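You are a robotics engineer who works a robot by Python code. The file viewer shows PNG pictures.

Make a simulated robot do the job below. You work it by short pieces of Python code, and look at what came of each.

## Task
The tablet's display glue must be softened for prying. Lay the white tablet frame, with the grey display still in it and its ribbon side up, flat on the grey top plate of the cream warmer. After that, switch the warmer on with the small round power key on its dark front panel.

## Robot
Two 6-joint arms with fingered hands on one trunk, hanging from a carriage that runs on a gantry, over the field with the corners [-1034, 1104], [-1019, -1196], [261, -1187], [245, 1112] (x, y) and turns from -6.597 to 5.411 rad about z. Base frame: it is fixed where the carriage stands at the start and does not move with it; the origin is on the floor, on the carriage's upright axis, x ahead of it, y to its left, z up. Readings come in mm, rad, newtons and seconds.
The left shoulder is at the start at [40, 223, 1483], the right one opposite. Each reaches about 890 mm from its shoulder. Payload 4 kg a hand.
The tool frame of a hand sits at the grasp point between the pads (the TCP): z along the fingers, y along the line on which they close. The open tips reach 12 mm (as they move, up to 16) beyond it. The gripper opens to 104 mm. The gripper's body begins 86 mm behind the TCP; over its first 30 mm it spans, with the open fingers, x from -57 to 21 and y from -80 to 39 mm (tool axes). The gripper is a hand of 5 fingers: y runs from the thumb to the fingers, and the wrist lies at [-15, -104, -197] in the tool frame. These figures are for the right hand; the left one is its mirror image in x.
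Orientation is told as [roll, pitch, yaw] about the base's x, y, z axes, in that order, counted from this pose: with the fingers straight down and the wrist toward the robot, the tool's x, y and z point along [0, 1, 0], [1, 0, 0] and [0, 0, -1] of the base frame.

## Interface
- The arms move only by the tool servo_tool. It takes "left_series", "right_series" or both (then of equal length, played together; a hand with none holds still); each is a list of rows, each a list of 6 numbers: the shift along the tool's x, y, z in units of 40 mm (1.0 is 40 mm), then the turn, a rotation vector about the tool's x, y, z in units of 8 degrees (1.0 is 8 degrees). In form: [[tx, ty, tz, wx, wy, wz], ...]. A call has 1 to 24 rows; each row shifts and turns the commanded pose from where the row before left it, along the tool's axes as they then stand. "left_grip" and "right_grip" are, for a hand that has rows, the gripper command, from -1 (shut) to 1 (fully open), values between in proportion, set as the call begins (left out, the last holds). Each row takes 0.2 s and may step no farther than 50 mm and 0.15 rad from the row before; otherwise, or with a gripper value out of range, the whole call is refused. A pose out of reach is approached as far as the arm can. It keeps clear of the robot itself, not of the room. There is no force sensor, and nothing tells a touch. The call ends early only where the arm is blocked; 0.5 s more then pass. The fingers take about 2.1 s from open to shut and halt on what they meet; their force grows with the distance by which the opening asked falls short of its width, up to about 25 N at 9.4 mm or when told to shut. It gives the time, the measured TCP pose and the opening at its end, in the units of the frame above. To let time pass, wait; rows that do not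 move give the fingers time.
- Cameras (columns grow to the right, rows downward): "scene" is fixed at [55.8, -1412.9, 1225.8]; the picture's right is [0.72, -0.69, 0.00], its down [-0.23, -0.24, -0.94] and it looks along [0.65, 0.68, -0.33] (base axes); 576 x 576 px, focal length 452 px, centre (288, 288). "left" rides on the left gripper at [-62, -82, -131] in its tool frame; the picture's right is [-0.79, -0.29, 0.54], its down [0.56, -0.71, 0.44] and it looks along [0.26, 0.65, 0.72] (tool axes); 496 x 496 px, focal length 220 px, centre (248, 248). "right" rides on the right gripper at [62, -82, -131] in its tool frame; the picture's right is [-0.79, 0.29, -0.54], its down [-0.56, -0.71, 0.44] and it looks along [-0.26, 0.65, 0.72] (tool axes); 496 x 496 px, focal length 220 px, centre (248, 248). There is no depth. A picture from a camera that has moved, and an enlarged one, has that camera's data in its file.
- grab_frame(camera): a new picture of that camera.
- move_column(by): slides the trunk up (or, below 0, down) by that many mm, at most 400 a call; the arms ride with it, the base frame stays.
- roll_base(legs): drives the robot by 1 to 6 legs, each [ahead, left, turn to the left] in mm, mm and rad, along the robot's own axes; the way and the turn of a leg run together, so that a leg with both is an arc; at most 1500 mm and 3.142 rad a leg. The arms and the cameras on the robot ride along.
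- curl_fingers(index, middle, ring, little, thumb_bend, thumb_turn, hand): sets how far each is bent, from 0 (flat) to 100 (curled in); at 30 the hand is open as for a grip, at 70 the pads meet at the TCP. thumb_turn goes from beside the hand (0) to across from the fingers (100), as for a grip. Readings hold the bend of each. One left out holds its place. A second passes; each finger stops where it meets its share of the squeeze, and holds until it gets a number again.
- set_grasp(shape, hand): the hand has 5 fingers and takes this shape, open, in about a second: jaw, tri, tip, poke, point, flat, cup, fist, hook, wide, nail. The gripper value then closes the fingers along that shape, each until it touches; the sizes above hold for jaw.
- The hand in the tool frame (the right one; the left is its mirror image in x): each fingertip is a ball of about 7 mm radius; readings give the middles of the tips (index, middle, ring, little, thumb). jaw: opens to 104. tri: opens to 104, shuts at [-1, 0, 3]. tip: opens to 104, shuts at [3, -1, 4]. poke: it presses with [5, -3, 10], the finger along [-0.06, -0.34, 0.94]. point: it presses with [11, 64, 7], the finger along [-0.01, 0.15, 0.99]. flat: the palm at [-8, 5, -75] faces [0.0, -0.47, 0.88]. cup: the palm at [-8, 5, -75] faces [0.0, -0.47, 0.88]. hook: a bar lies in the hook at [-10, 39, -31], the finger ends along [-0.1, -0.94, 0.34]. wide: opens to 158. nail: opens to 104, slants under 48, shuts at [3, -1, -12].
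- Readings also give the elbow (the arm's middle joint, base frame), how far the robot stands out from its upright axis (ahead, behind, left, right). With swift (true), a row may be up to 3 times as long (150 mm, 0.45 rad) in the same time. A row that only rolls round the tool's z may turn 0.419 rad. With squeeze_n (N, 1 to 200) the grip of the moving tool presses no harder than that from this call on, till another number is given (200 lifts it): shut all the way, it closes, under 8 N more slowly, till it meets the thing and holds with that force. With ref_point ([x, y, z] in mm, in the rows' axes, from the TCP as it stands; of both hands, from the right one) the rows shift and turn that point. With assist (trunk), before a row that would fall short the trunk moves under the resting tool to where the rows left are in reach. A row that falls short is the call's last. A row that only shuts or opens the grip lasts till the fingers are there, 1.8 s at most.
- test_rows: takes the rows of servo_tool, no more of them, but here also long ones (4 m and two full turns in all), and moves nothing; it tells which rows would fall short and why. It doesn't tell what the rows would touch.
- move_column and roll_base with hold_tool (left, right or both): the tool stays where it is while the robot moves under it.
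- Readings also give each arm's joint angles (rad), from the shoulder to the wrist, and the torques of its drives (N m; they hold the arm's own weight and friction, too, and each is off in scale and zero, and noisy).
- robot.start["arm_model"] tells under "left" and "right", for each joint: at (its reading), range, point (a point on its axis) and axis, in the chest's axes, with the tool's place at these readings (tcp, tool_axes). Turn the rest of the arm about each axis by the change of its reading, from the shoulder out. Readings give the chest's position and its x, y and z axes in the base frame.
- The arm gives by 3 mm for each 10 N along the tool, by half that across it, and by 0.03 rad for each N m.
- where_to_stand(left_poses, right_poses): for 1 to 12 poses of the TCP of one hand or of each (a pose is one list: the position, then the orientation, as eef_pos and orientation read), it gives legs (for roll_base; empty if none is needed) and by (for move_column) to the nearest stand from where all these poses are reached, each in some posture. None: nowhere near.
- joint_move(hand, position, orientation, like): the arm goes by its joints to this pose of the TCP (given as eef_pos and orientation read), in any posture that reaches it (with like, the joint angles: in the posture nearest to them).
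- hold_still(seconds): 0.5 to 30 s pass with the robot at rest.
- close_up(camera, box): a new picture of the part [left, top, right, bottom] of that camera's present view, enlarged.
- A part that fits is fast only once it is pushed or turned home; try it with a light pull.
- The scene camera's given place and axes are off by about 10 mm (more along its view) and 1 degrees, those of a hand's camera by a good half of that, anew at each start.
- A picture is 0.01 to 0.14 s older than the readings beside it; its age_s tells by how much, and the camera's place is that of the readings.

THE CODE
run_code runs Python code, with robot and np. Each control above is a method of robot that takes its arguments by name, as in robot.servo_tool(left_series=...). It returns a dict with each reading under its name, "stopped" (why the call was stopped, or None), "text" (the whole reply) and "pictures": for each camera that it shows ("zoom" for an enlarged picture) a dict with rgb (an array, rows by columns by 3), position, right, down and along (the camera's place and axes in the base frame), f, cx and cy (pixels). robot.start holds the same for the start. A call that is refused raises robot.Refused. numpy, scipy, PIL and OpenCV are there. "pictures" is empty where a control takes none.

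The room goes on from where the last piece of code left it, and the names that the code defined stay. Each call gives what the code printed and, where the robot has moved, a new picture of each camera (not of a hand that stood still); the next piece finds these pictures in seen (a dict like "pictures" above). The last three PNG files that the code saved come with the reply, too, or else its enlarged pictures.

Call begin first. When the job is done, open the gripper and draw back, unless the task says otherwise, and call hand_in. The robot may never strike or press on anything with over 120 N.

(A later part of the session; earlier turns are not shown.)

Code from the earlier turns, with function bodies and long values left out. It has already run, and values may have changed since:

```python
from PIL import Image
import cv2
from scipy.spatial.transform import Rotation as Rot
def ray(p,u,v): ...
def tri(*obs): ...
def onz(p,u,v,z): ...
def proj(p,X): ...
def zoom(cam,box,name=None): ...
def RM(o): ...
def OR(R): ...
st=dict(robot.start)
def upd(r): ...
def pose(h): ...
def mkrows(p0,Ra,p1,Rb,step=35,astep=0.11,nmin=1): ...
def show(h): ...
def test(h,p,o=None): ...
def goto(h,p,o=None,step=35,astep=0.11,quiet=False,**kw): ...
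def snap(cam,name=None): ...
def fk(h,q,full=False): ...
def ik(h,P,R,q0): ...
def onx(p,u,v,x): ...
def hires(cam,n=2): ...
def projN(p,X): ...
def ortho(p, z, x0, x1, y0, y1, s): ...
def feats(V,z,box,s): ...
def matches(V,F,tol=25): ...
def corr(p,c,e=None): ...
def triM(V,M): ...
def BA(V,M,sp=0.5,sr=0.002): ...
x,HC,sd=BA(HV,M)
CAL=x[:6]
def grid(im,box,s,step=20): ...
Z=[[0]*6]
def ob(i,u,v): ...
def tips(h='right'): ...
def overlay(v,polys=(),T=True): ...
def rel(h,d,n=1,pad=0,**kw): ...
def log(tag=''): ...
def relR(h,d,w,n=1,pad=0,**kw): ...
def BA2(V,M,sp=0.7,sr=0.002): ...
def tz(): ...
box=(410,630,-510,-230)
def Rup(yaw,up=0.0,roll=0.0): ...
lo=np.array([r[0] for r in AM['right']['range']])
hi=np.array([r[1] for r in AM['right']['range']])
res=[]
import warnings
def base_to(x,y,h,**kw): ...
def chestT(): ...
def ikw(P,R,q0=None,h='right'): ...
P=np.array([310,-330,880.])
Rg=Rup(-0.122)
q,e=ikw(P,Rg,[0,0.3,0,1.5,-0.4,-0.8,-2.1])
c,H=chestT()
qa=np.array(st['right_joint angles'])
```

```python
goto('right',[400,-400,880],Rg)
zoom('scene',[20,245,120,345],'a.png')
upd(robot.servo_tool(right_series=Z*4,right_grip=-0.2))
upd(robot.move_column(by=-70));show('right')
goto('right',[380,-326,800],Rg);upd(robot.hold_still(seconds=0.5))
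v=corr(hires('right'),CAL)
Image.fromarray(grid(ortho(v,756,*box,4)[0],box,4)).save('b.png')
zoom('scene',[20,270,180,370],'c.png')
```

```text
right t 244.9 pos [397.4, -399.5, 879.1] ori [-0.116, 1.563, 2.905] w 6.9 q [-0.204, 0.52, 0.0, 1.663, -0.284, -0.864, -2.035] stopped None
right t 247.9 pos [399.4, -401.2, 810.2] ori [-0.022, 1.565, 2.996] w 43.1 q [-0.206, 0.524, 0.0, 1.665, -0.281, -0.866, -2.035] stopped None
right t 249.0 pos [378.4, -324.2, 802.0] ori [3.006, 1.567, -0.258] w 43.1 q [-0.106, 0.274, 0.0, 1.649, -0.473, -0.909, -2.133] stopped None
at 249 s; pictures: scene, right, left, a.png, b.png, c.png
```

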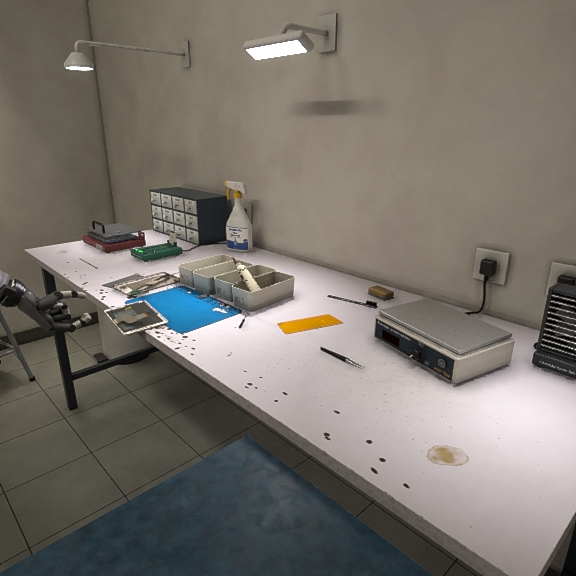

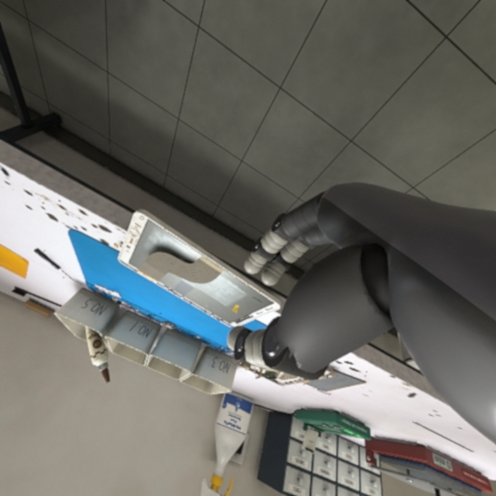

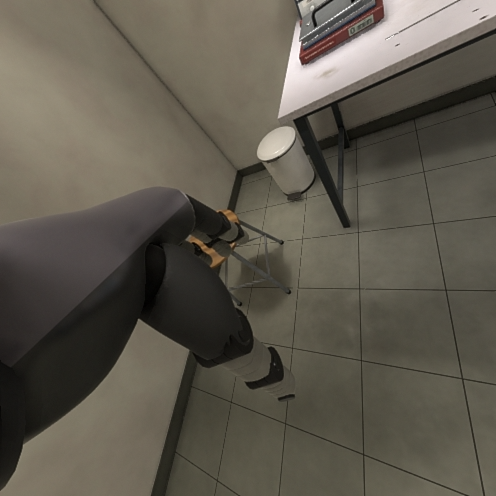

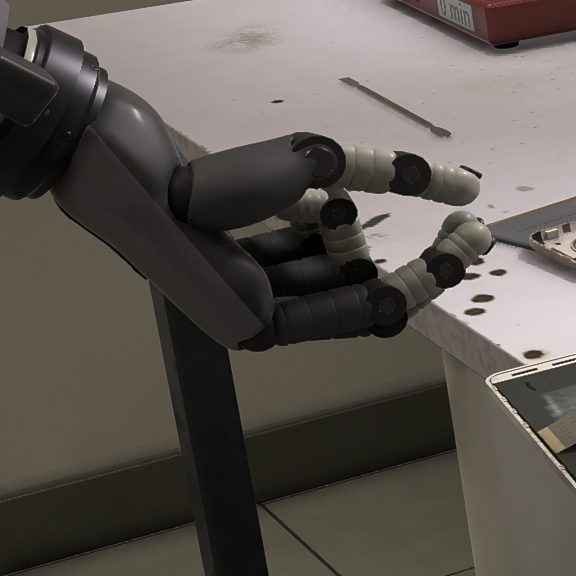

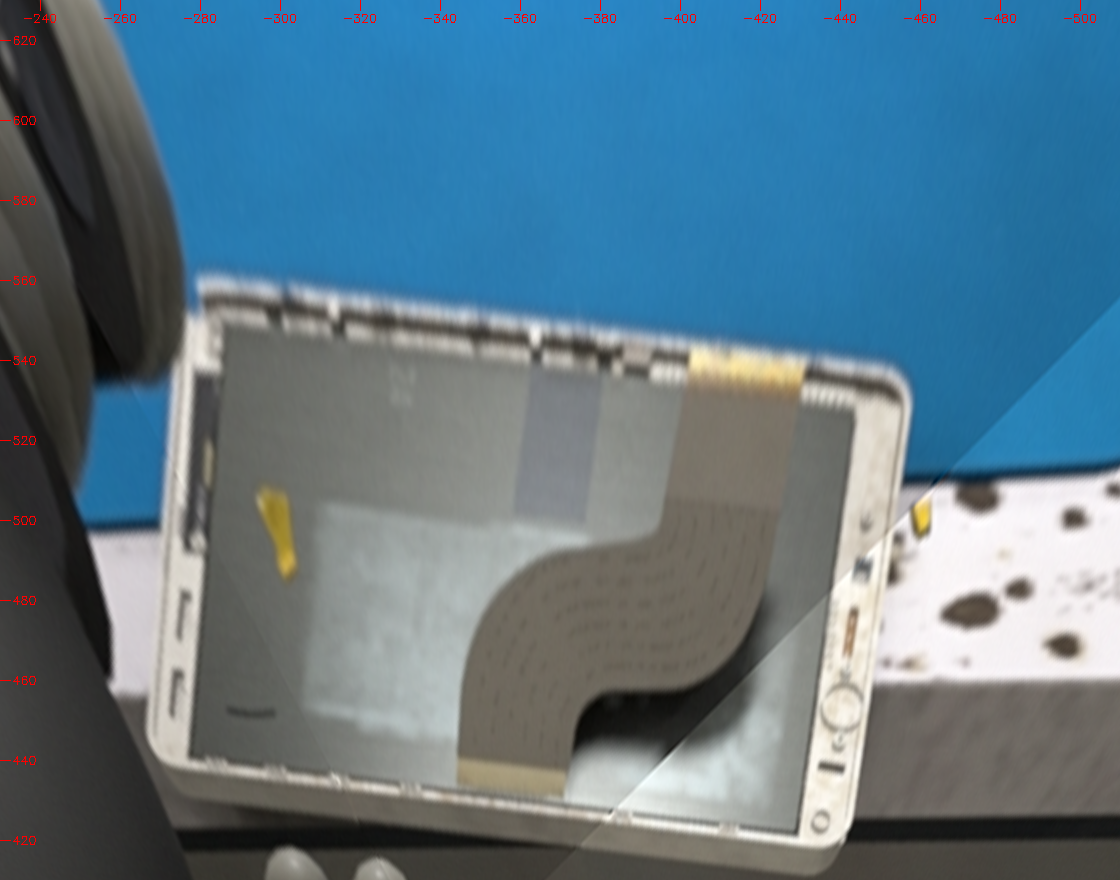

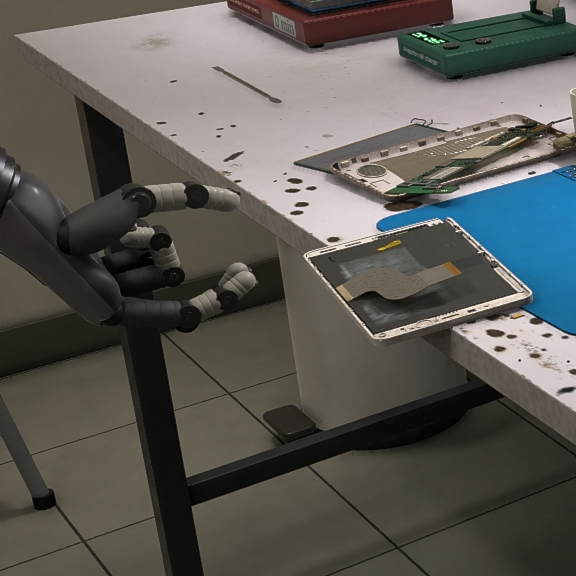

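```python
goto('right',[350,-326,800],Rg)
upd(robot.move_column(by=-140));show('right')
print(ikw([370,-300,670],Rup(-0.122,0.45)))
test('right',[370,-300,670],Rup(-0.122,0.45))
goto('right',[370,-300,670],Rup(-0.122,0.45));upd(robot.hold_still(seconds=0.5))
s=snap('right');uv=proj(corr(s,CAL),[450,-360,750]);print(uv)
z=zoom('right',[max(0,uv[0]-110),min(276,uv[1]-110),max(0,uv[0]-110)+220,min(276,uv[1]-110)+220])
Image.fromarray((255*(z['rgb'][::-1,::-1]/255.)**0.6).astype('u1')).save('a.png')
```

```text
right t 250.1 pos [351.4, -328.1, 798.5] ori [-3.044, 1.567, -0.025] w 43.1 q [-0.183, 0.253, 0.0, 1.723, -0.506, -0.915, -2.114] stopped None
right t 252.3 pos [351.4, -327.5, 659.4] ori [-3.093, 1.568, -0.073] w 43.1 q [-0.183, 0.253, 0.0, 1.719, -0.508, -0.913, -2.112] stopped None
(array([-0.112,  0.24 ,  0.   ,  1.309, -1.484, -0.636, -1.218]), 0.0)
every row is in reach
right fingertips at the last pose, as now bent (base frame): [[384.0, -309.0, 646.0], [386.0, -292.0, 646.0], [320.0, -267.0, 651.0], [314.0, -251.0, 651.0], [359.0, -298.0, 696.0]]
right t 253.9 pos [369.7, -300.1, 668.6] ori [-3.135, 1.124, -0.117] w 43.1 q [-0.113, 0.237, 0.0, 1.307, -1.482, -0.639, -1.215] stopped None
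[128.816 337.293]
at 254 s; pictures: scene, right, left, a.png
```

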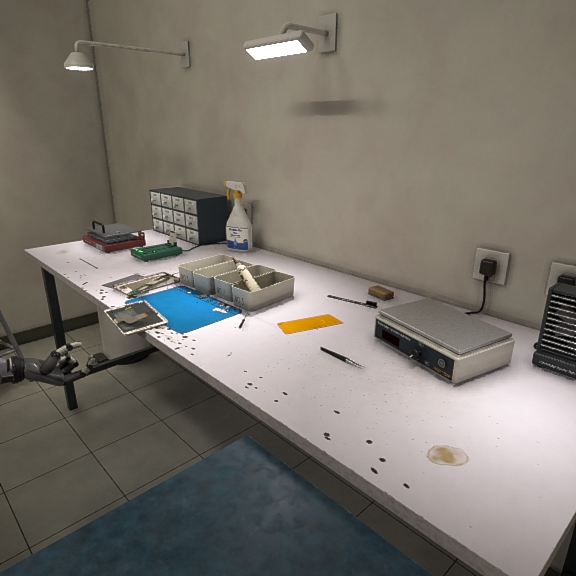

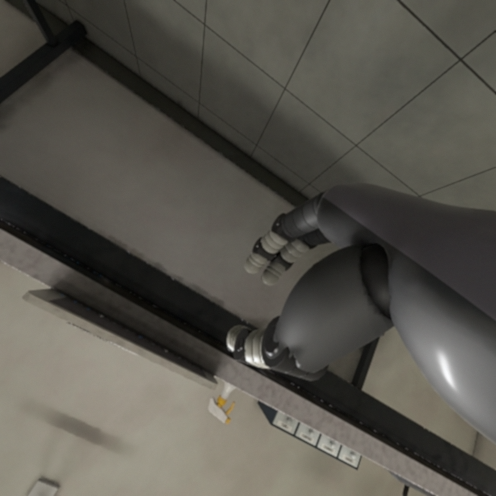

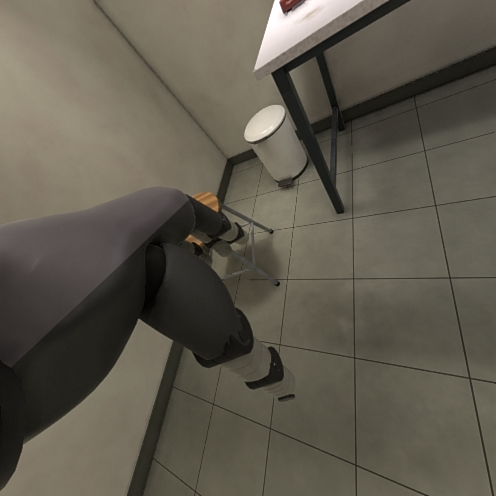

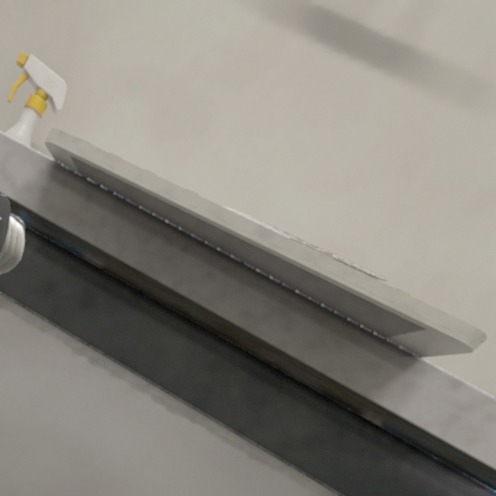

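```python
goto('right',[400,-300,660],Rup(-0.122,0.45));upd(robot.hold_still(seconds=0.5))
s=corr(snap('right'),CAL);ims=[]
for X_ in ([440,-420,749],[455,-290,750]):
    uv=proj(s,X_);u0=int(np.clip(uv[0]-42,0,412));v0=int(np.clip(uv[1]-42,0,412))
    z=zoom('right',[u0,v0,u0+84,v0+84]);im=z['rgb'][::-1,::-1].astype(float);a,b=np.percentile(im,[1,99]);ims.append(np.clip((im-a)/(b-a)*255,0,255).astype('u1'))
Image.fromarray(np.hstack(ims)).resize((1488,744)).save('a.png')
```

```text
right t 255.6 pos [402.2, -298.0, 661.5] ori [3.135, 1.119, -0.129] w 43.1 q [-0.021, 0.264, 0.0, 1.171, -1.538, -0.609, -1.138] stopped None
at 256 s; pictures: scene, right, a.png
```

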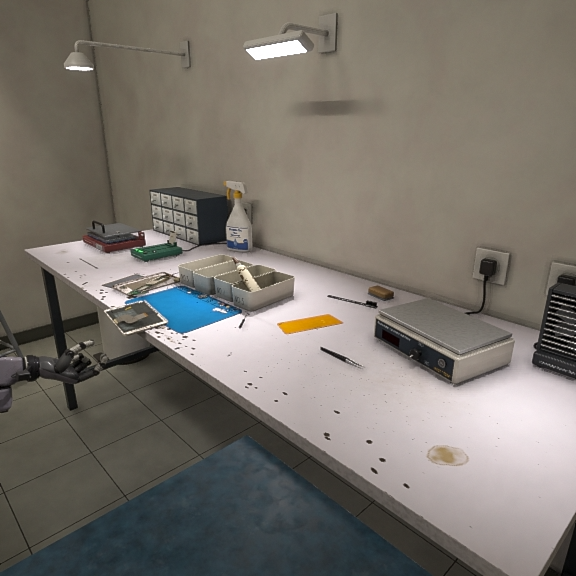

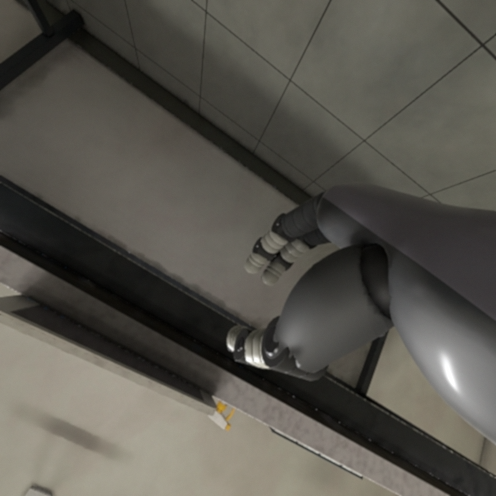

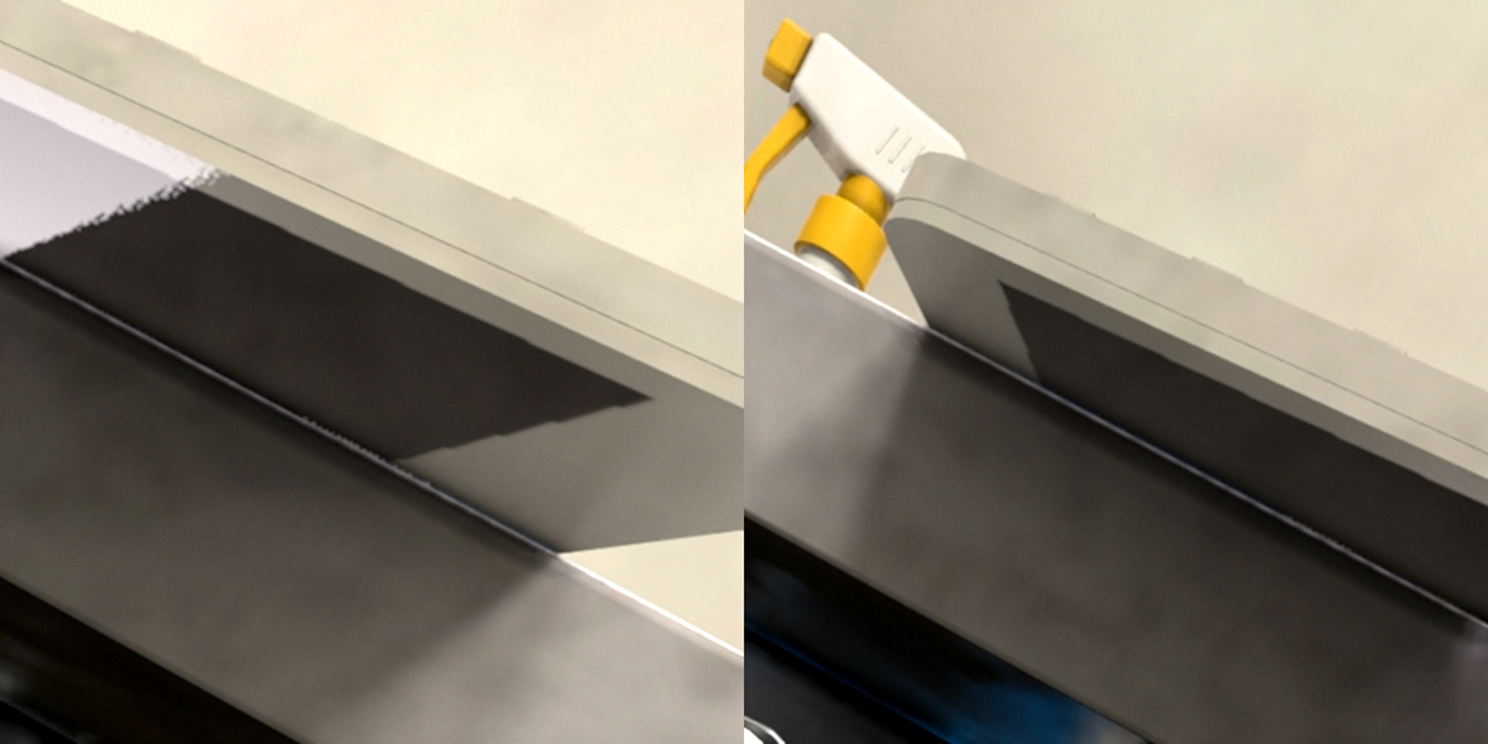

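```python
Rg=Rup(-0.122,0.13)
goto('right',[350,-322,660],Rg)
upd(robot.move_column(by=92));show('right')
u=np.array([np.cos(-0.122),np.sin(-0.122),0]);vv=np.array([-u[1],u[0],0])
CT=np.array([488.7,-360.8,753.1]);PG=CT+(-56.5+17-3.3)*u+21.5*vv;print(PG)
goto('right',PG-50*u,Rg,step=20);upd(robot.hold_still(seconds=0.5))
goto('right',PG-35*u,Rg,step=10);upd(robot.hold_still(seconds=0.5));print(tips())
v=corr(hires('right'),CAL)
Image.fromarray(grid(ortho(v,755.5,*box,4)[0],box,4)).save('b.png')
zoom('scene',[60,270,180,370],'c.png')
```

```text
right t 257.9 pos [347.0, -324.2, 658.9] ori [3.126, 1.441, -0.133] w 43.1 q [-0.206, 0.229, 0.0, 1.632, -0.744, -0.768, -1.929] stopped None
right t 259.6 pos [347.2, -324.9, 750.2] ori [3.127, 1.441, -0.131] w 43.1 q [-0.206, 0.229, 0.0, 1.634, -0.742, -0.768, -1.929] stopped None
[ 448.835 -334.251  753.1  ]
right t 260.6 pos [400.2, -326.9, 754.7] ori [3.125, 1.444, -0.143] w 43.1 q [-0.077, 0.281, 0.0, 1.506, -0.668, -0.754, -1.957] stopped None
right t 261.9 pos [416.4, -330.2, 751.1] ori [3.132, 1.442, -0.128] w 43.1 q [-0.044, 0.302, 0.0, 1.452, -0.649, -0.721, -1.955] stopped None
[[ 422.981 -338.696  724.081]
 [ 424.838 -321.092  724.331]
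 [ 363.97  -297.095  751.206]
 [ 358.849 -281.076  752.905]
 [ 414.466 -330.161  780.02 ]]
at 262 s; pictures: scene, right, left, b.png, c.png
```

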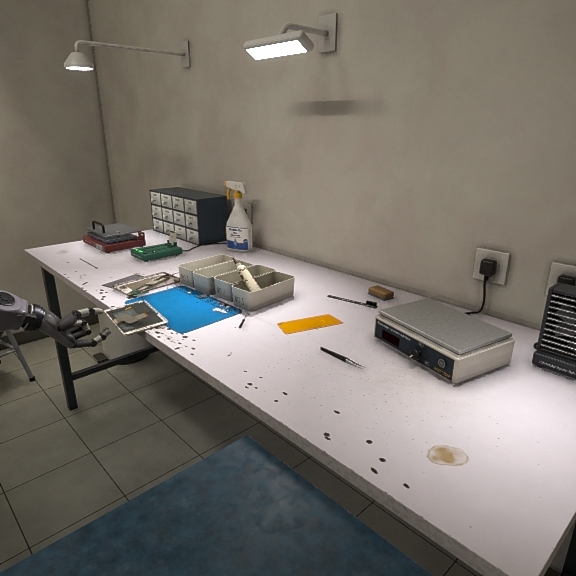

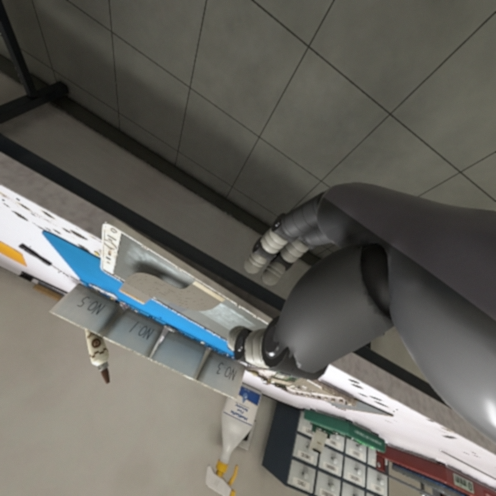

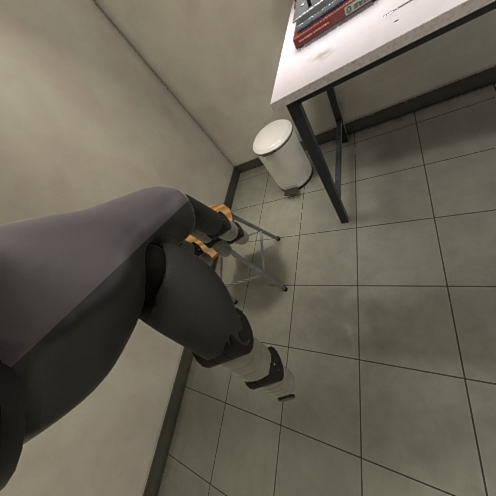

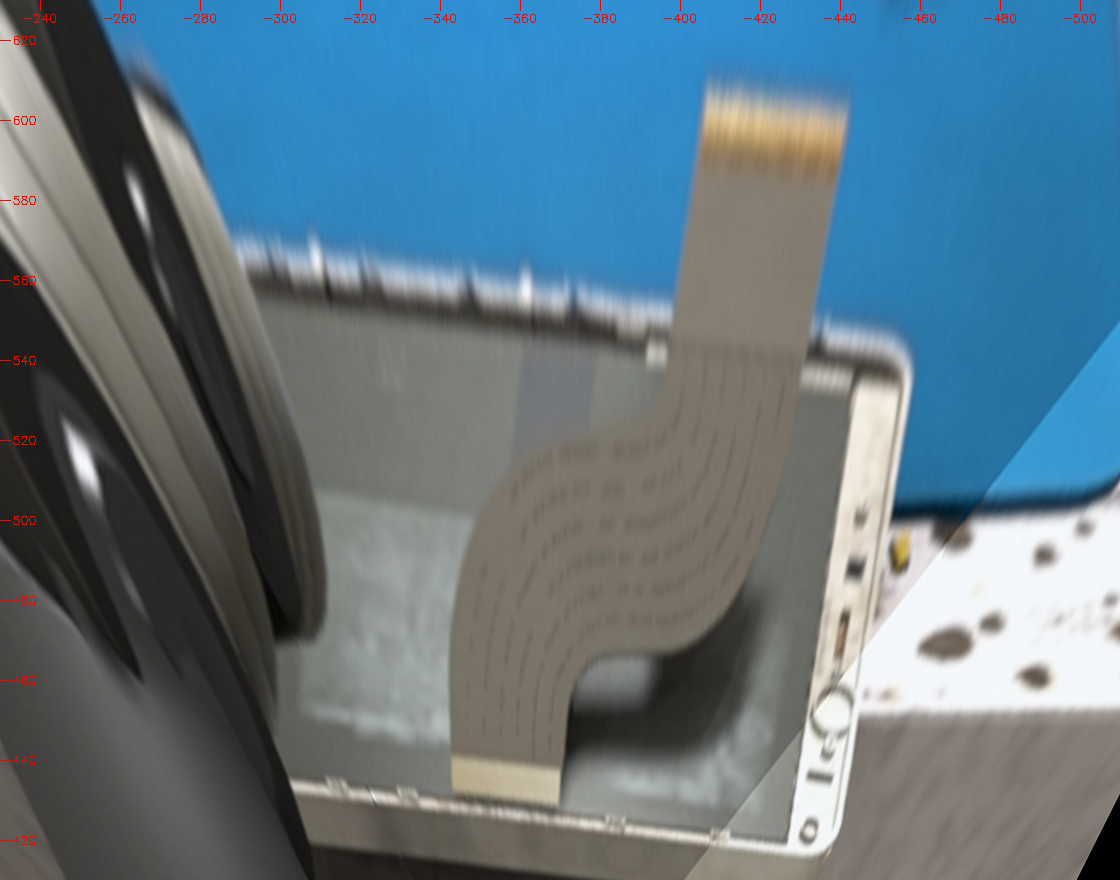

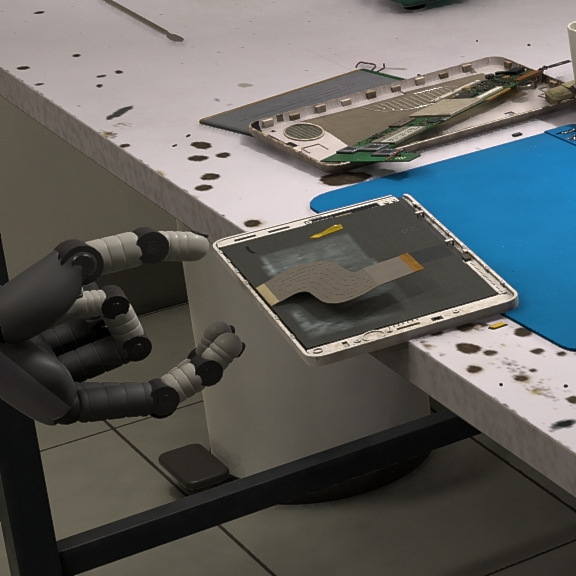

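```python
upd(robot.servo_tool(right_series=Z*3,right_grip=-0.55,squeeze_n=20));print(st['right_gripper_width'])
p,R=pose('right');rel('right',PG-12*u-p,n=5,pad=1);show('right')
p,R=pose('right');rel('right',PG-p,n=4,pad=1);upd(robot.hold_still(seconds=0.5));show('right');print(tips(),st['right_joint torques'])
zoom('scene',[80,285,170,355],'a.png')
z=zoom('right',[130,210,310,390]);Image.fromarray(z['rgb'][::-1,::-1]).save('b.png')
```

```text
21.9
right t 265.6 pos [436.7, -333.1, 753.9] ori [3.134, 1.442, -0.128] w 21.9 q [0.009, 0.323, 0.0, 1.389, -0.623, -0.7, -1.967] stopped None
right t 267.3 pos [448.1, -334.4, 752.5] ori [3.134, 1.441, -0.124] w 21.9 q [0.044, 0.328, 0.0, 1.342, -0.618, -0.681, -1.969] stopped None
[[ 453.247 -342.068  734.331]
 [ 455.862 -325.057  734.193]
 [ 395.803 -301.601  752.357]
 [ 392.54  -285.711  755.006]
 [ 449.218 -334.512  771.707]] [14.6, 8.99, -0.52, 8.76, -0.79, 0.28, -0.16]
at 267 s; pictures: scene, right, a.png, b.png
```

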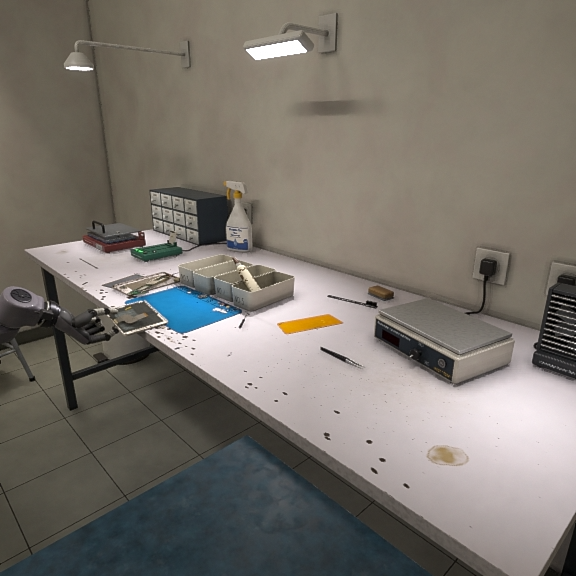

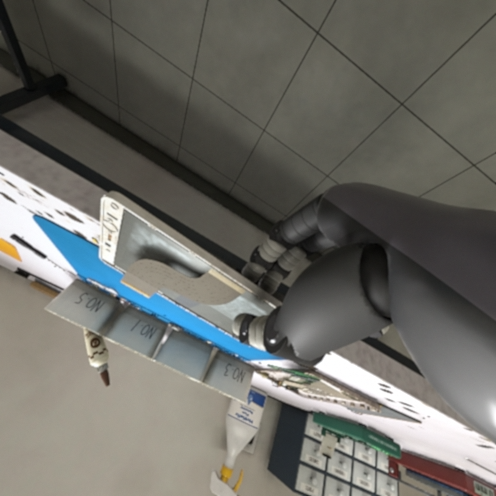

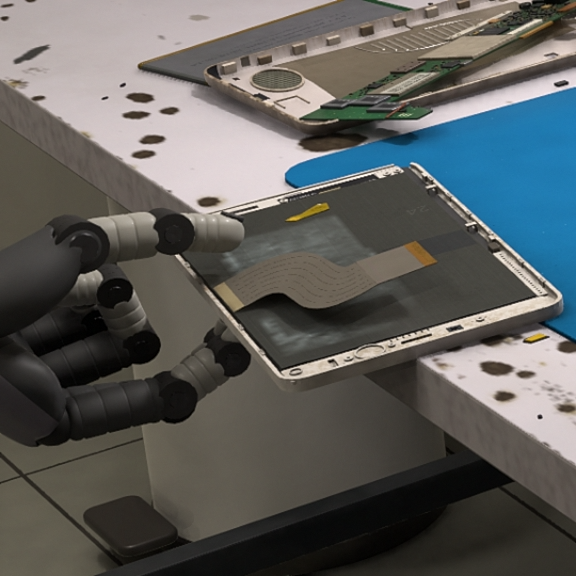

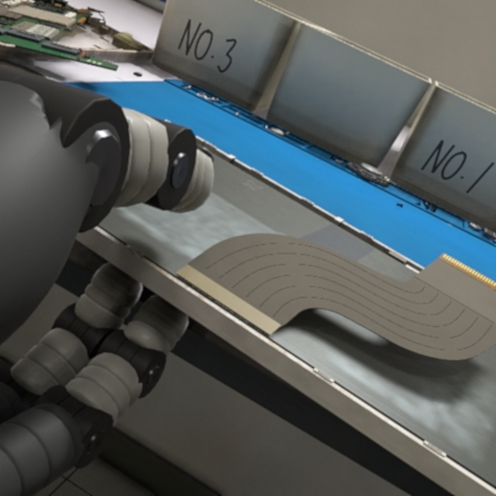

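```python
rel('right',[1.0,0,0.5],pad=1)
upd(robot.servo_tool(right_series=Z*3,right_grip=-0.78));print(st['right_gripper_width'],tips()[[0,1,4]])
upd(robot.servo_tool(right_series=Z*6,right_grip=-1));upd(robot.hold_still(seconds=1));show('right');print(st['right_fingertips'],tips()[[0,1,4]],st['right_joint torques'])
zoom('scene',[80,285,170,355],'a.png')
z=zoom('right',[130,210,310,390]);Image.fromarray(z['rgb'][::-1,::-1]).save('b.png')
```

```text
10.6 [[ 456.004 -340.659  741.069]
 [ 457.147 -324.18   740.849]
 [ 451.43  -333.147  768.09 ]]
right t 271.7 pos [450.8, -334.4, 751.1] ori [3.132, 1.443, -0.125] w 0.1 q [0.047, 0.328, 0.0, 1.34, -0.614, -0.682, -1.972] stopped None
[[5.7, 8.0, 4.8], [-9.8, 9.0, 4.1], [-26.7, -5.2, -65.9], [-42.3, -8.9, -69.3], [0.8, -7.3, 3.7]] [[ 455.884 -340.737  743.784]
 [ 457.107 -325.276  742.684]
 [ 453.43  -335.501  758.813]] [15.61, 10.07, -0.33, 9.55, -0.93, 0.41, -0.12]
at 272 s; pictures: scene, right, a.png, b.png
```

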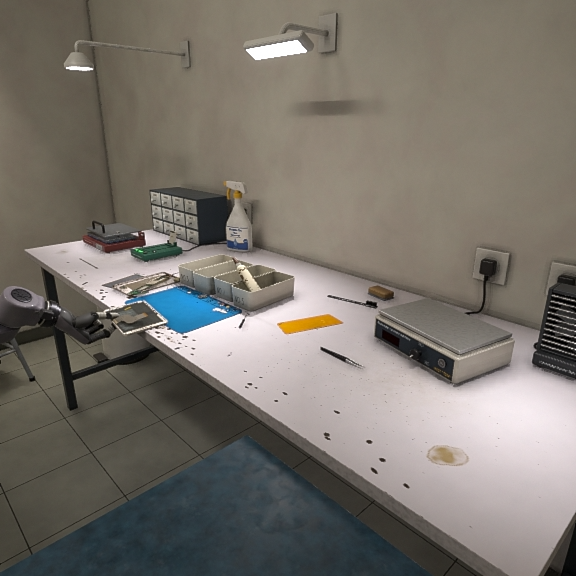

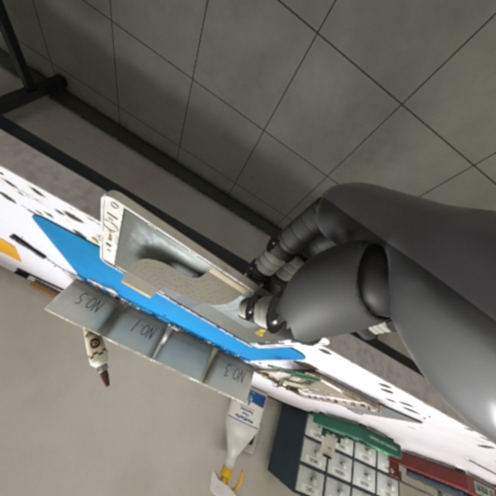

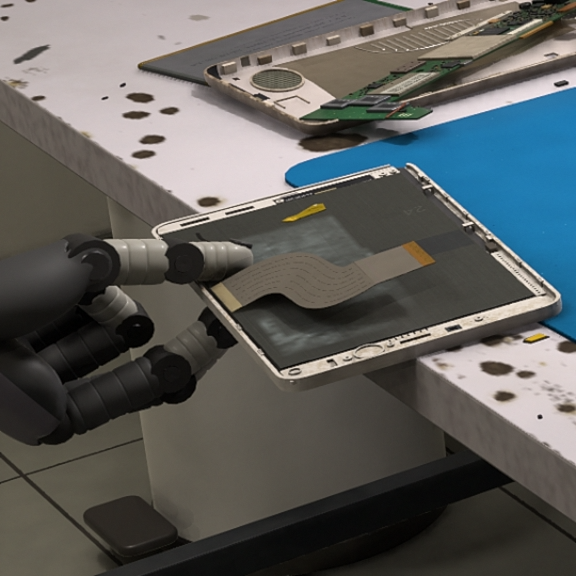

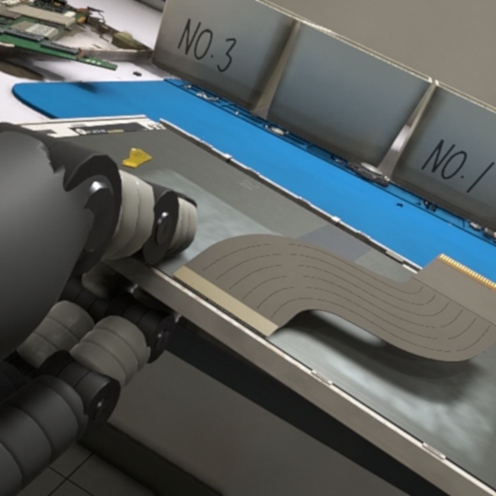

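```python
ZB=[70,170,330,430]
def flip(z): return z['rgb'][::-1,::-1]
z0=tz()
rel('right',[0,0,12],n=8,pad=1);show('right');print(st['right_fingertips'],st['right_joint torques'])
z1=tz()
upd(robot.hold_still(seconds=3));show('right');print(st['right_fingertips'],st['right_joint torques'])
z2=tz()
Image.fromarray(np.hstack([flip(z0),flip(z1),flip(z2)])).save('b.png')
zoom('scene',[80,285,170,355],'a.png')
```

```text
right t 273.8 pos [447.3, -333.6, 765.0] ori [3.14, 1.444, -0.121] w 0.1 q [0.037, 0.337, 0.0, 1.398, -0.574, -0.723, -2.012] stopped None
[[5.7, 8.0, 4.8], [-10.5, 7.2, 3.4], [-27.0, -3.7, -65.8], [-43.2, -6.8, -71.8], [0.8, -7.3, 3.7]] [14.93, 10.68, -0.41, 9.75, -0.96, 0.4, -0.21]
right t 276.8 pos [447.3, -333.6, 764.9] ori [3.14, 1.443, -0.118] w 0.1 q [0.037, 0.337, 0.0, 1.396, -0.576, -0.721, -2.012] stopped None
[[5.7, 8.0, 4.8], [-9.6, 7.5, 4.0], [-27.0, -3.7, -65.8], [-42.7, -6.2, -69.5], [0.8, -7.3, 3.7]] [15.67, 10.16, -0.1, 9.86, -1.01, 0.47, -0.17]
at 277 s; pictures: scene, right, b.png, a.png
```

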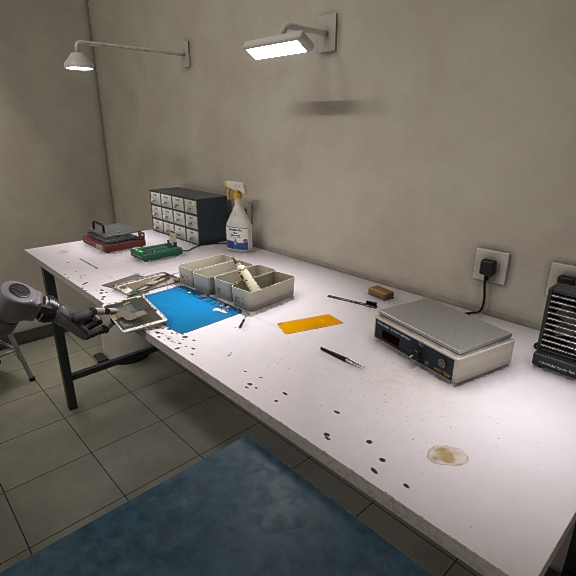

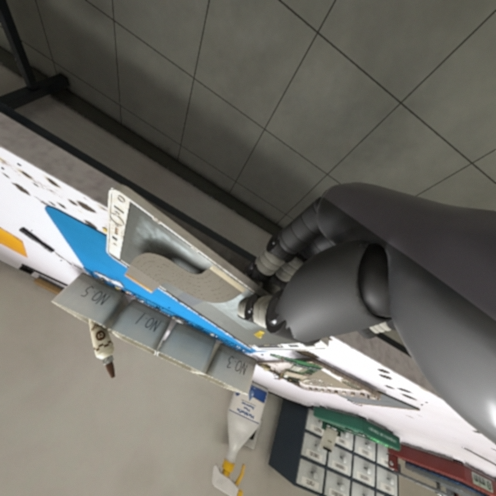

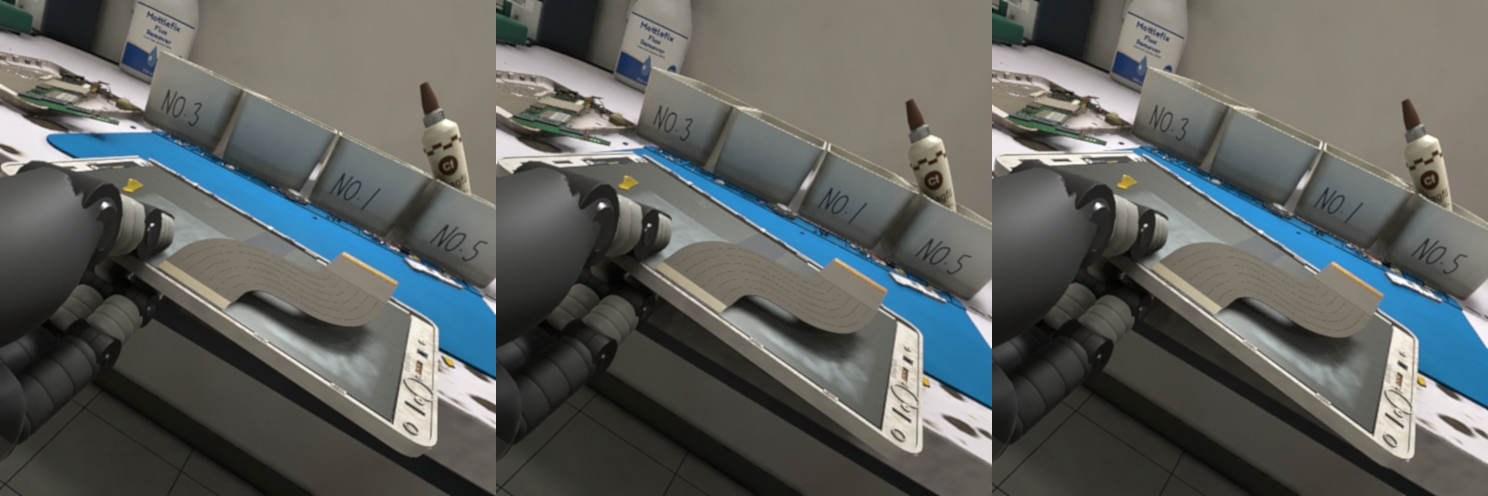

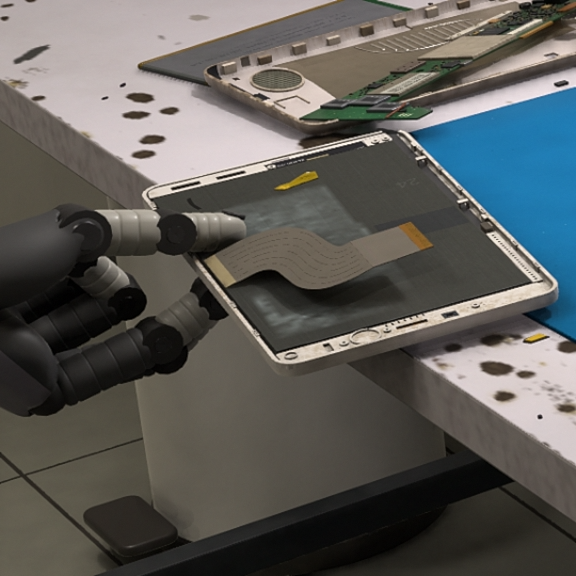

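```python
def flow(za,zb,pts):
    a=cv2.cvtColor(flip(za).copy(),cv2.COLOR_RGB2GRAY);b=cv2.cvtColor(flip(zb).copy(),cv2.COLOR_RGB2GRAY)
    p=np.array(pts,'f4').reshape(-1,1,2);q,s,e=cv2.calcOpticalFlowPyrLK(a,b,p,None,winSize=(21,21),maxLevel=2)
    return (q-p).reshape(-1,2).round(1).tolist()
PT=[(134,182),(345,270),(398,441),(412,385),(180,272)]
rel('right',[3,0,8],n=5,pad=1);zs=[tz()]
for i in range(3):
    upd(robot.hold_still(seconds=2));zs.append(tz());print(st['time'],flow(z2,zs[-1],PT),st['right_fingertips'])
Image.fromarray(np.hstack([flip(z2),flip(zs[0]),flip(zs[-1])])).save('b.png')
zoom('scene',[80,285,170,355],'a.png')
```

```text
280.3 [[0.800000011920929, 0.30000001192092896], [-35.400001525878906, -7.400000095367432], [1.2000000476837158, -0.20000000298023224], [-0.30000001192092896, 14.399999618530273], [12.300000190734863, 8.300000190734863]] [[5.6, 8.1, 4.0], [-9.6, 7.5, 4.0], [-27.0, -3.7, -65.8], [-42.7, -6.2, -69.5], [0.8, -7.3, 3.7]]
282.3 [[0.800000011920929, 0.30000001192092896], [-35.400001525878906, -7.400000095367432], [1.2000000476837158, -0.20000000298023224], [-3.4000000953674316, 14.100000381469727], [11.899999618530273, 8.0]] [[5.6, 8.1, 4.0], [-9.6, 7.5, 4.0], [-27.0, -3.7, -65.8], [-42.7, -6.2, -69.5], [0.8, -7.3, 3.7]]
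284.3 [[0.4000000059604645, 1.2000000476837158], [-40.900001525878906, -11.899999618530273], [4.0, -2.9000000953674316], [-2.4000000953674316, 22.0], [-1.0, -2.799999952316284]] [[5.6, 8.1, 4.0], [-9.6, 7.5, 4.0], [-27.0, -3.7, -65.8], [-42.7, -6.2, -69.5], [0.8, -7.3, 3.7]]
at 284 s; pictures: scene, right, b.png, a.png
```

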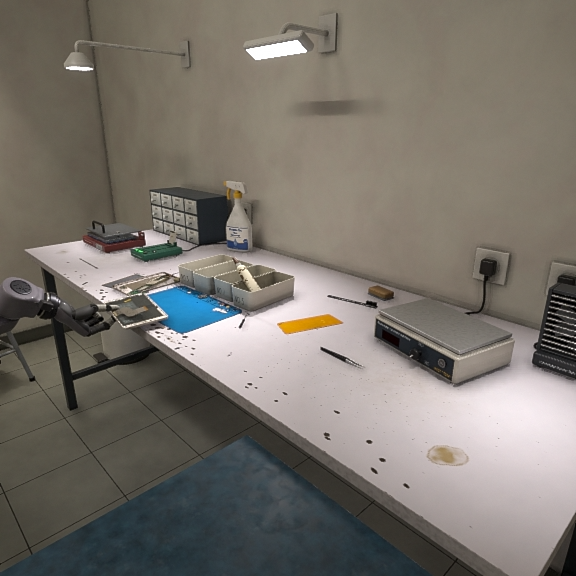

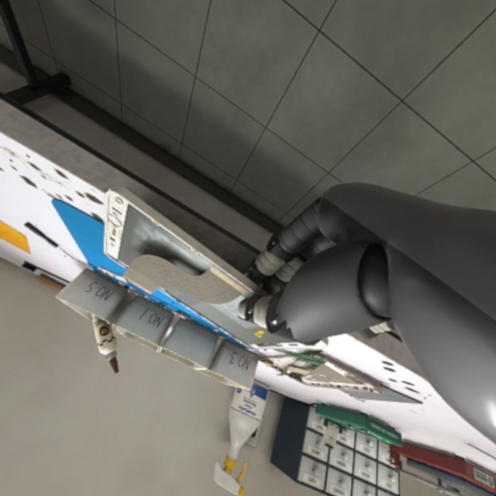

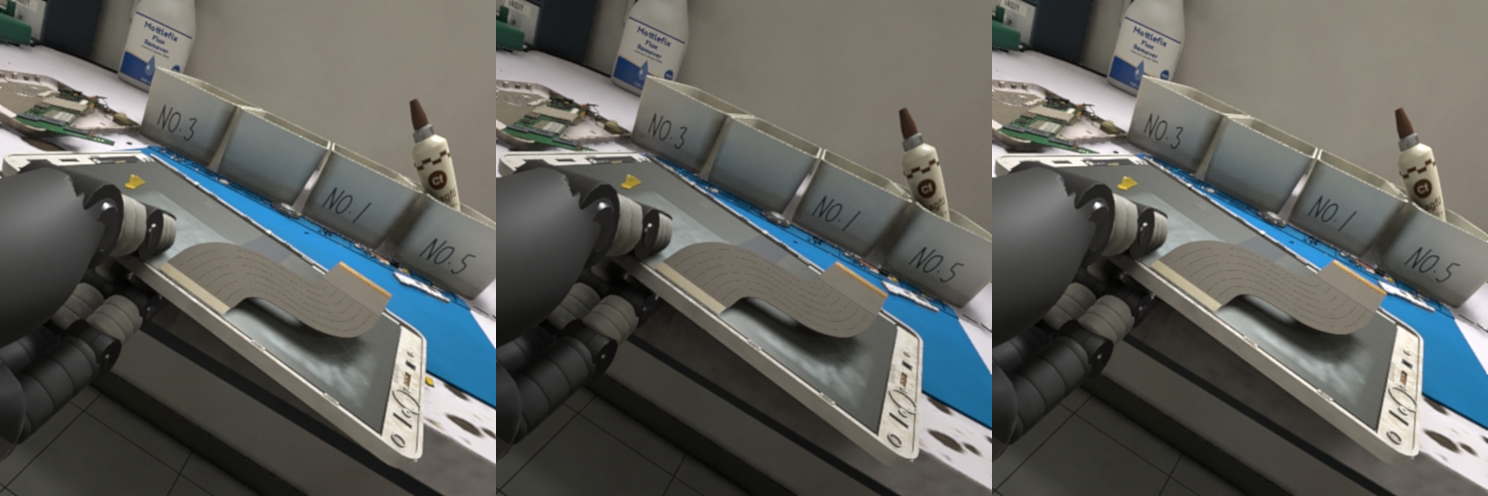

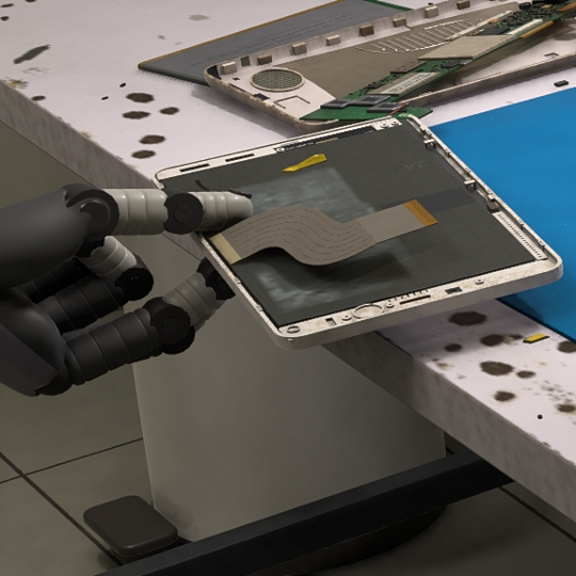

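```python
relR('right',[0,0,12],-0.051*u+0.02*vv,n=6,pad=0)
upd(robot.move_column(by=85));show('right')
rel('right',[25,0,0],n=4)
za_=tz()
base_to(-260,-690,st['robot x, y, heading'][2]);show('right');print(st['right_fingertips'])
zb_=tz()
Image.fromarray(np.hstack([flip(zs[-1]),flip(za_),flip(zb_)])).save('b.png')
```

```text
right t 287.5 pos [452.3, -335.0, 869.5] ori [2.728, 1.45, -0.53] w 0.1 q [0.054, 0.346, 0.0, 1.45, -0.522, -0.81, -2.115] stopped None
base None [-265.0, -677.0, 0.58] [-267.3, -678.3, 1271.7]
right t 292.1 pos [515.7, -842.2, 869.6] ori [2.732, 1.449, -0.529] w 0.1 q [0.129, 0.356, 0.0, 1.353, -0.506, -0.771, -2.128] stopped None
[[6.3, 6.4, 4.3], [-9.6, 7.5, 4.0], [-27.0, -3.7, -65.8], [-42.7, -6.2, -69.5], [0.8, -7.3, 3.7]]
at 292 s; pictures: scene, right, left, b.png
```

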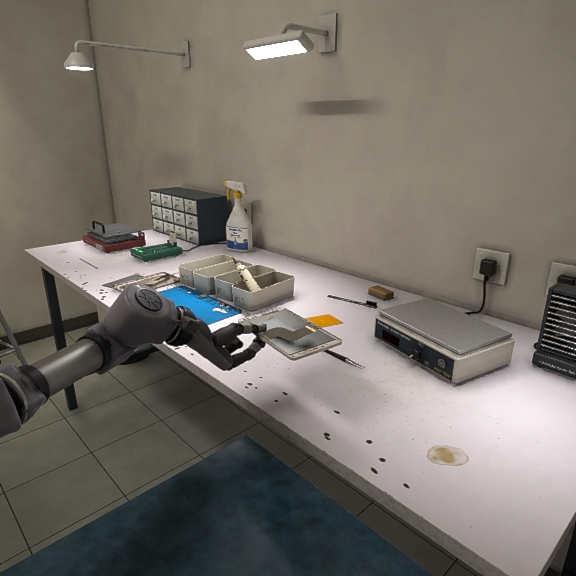

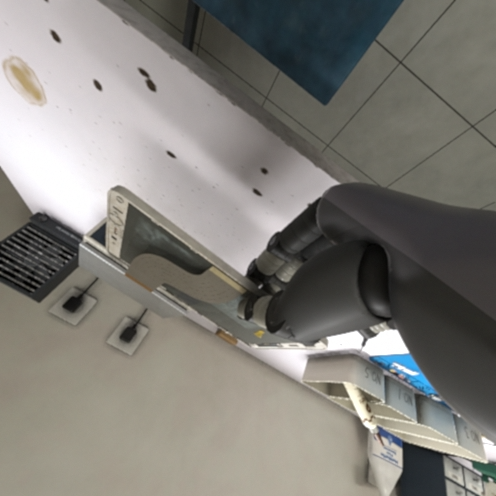

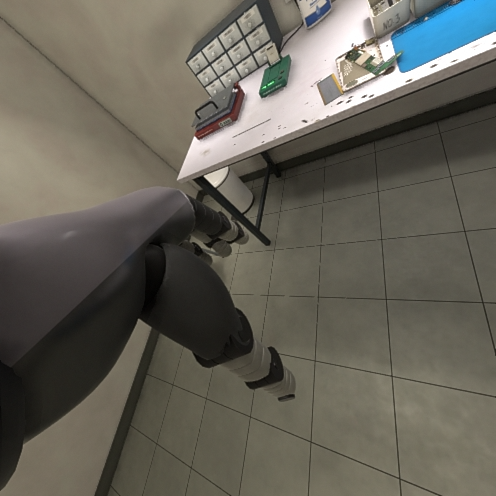

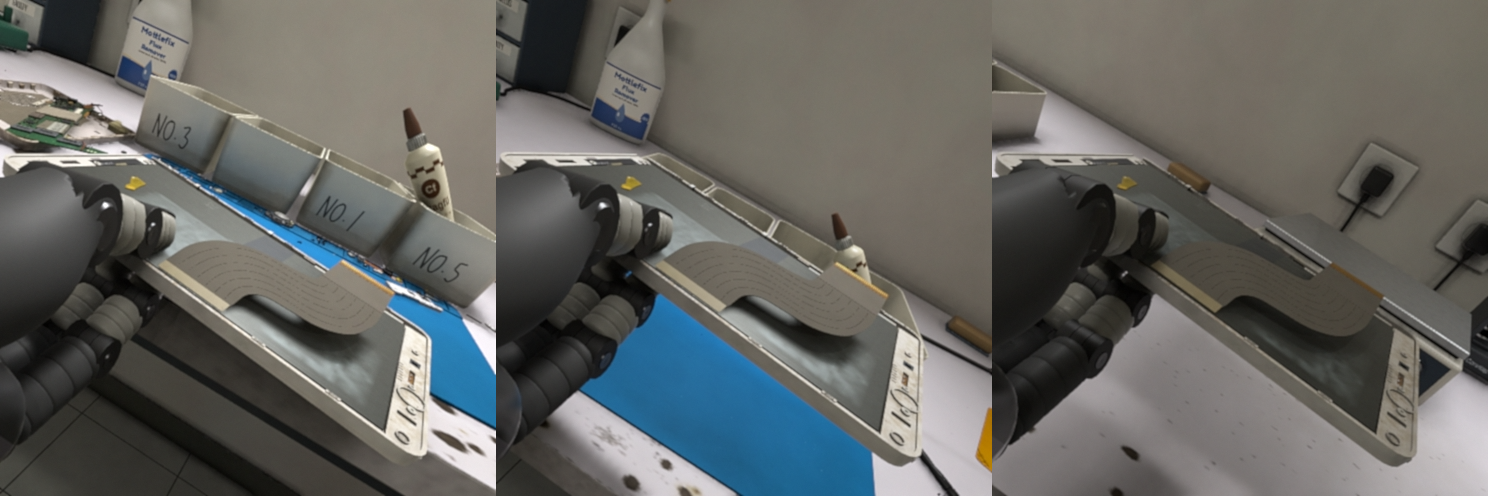

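```python
yw=-0.225;uw=np.array([np.cos(yw),np.sin(yw),0]);vw=np.array([-uw[1],uw[0],0]);PC=np.array([898,-984,824.])
tgt=PC+(-77-20-50)*uw+21.5*vw
p,R=pose('right');x0,y0,h0=st['robot x, y, heading'];h1=h0+(yw+0.122)
off=Rot.from_euler('z',h1-h0).apply(p-np.array([x0,y0,0]))
print(tgt,tgt-off,h1)
r=upd(robot.roll_base(legs=[[0,0,float(h1-h0)]]))
base_to(*(tgt-off)[:2],st['robot x, y, heading'][2]);upd(robot.hold_still(seconds=0.5));show('right')
zr=zoom('right',ZB);zr['tcp'],zr['R']=pose('right')
Image.fromarray(flip(zr)).resize((992,992),Image.BICUBIC).save('a.png')
zsn=zoom('scene',[320,265,480,395]);Image.fromarray(zsn['rgb']).resize((1152,1152),Image.BICUBIC).save('b.png')
box0=(510,650,-470,-260);Image.fromarray(grid(ortho(HC[3],758.2,*box0,5)[0],box0,5,10)).save('c.png')
```

```text
[ 759.502 -930.245  824.   ] [  -0.075 -685.651  -45.6  ] 0.477
base None [5.9, -686.2, 0.485] [1.4, -684.0, 1271.1]
right t 296.2 pos [762.8, -924.1, 869.3] ori [2.736, 1.448, -0.627] w 0.1 q [0.129, 0.356, 0.0, 1.353, -0.506, -0.77, -2.128] stopped None
at 296 s; pictures: scene, right, left, a.png, b.png, c.png
```

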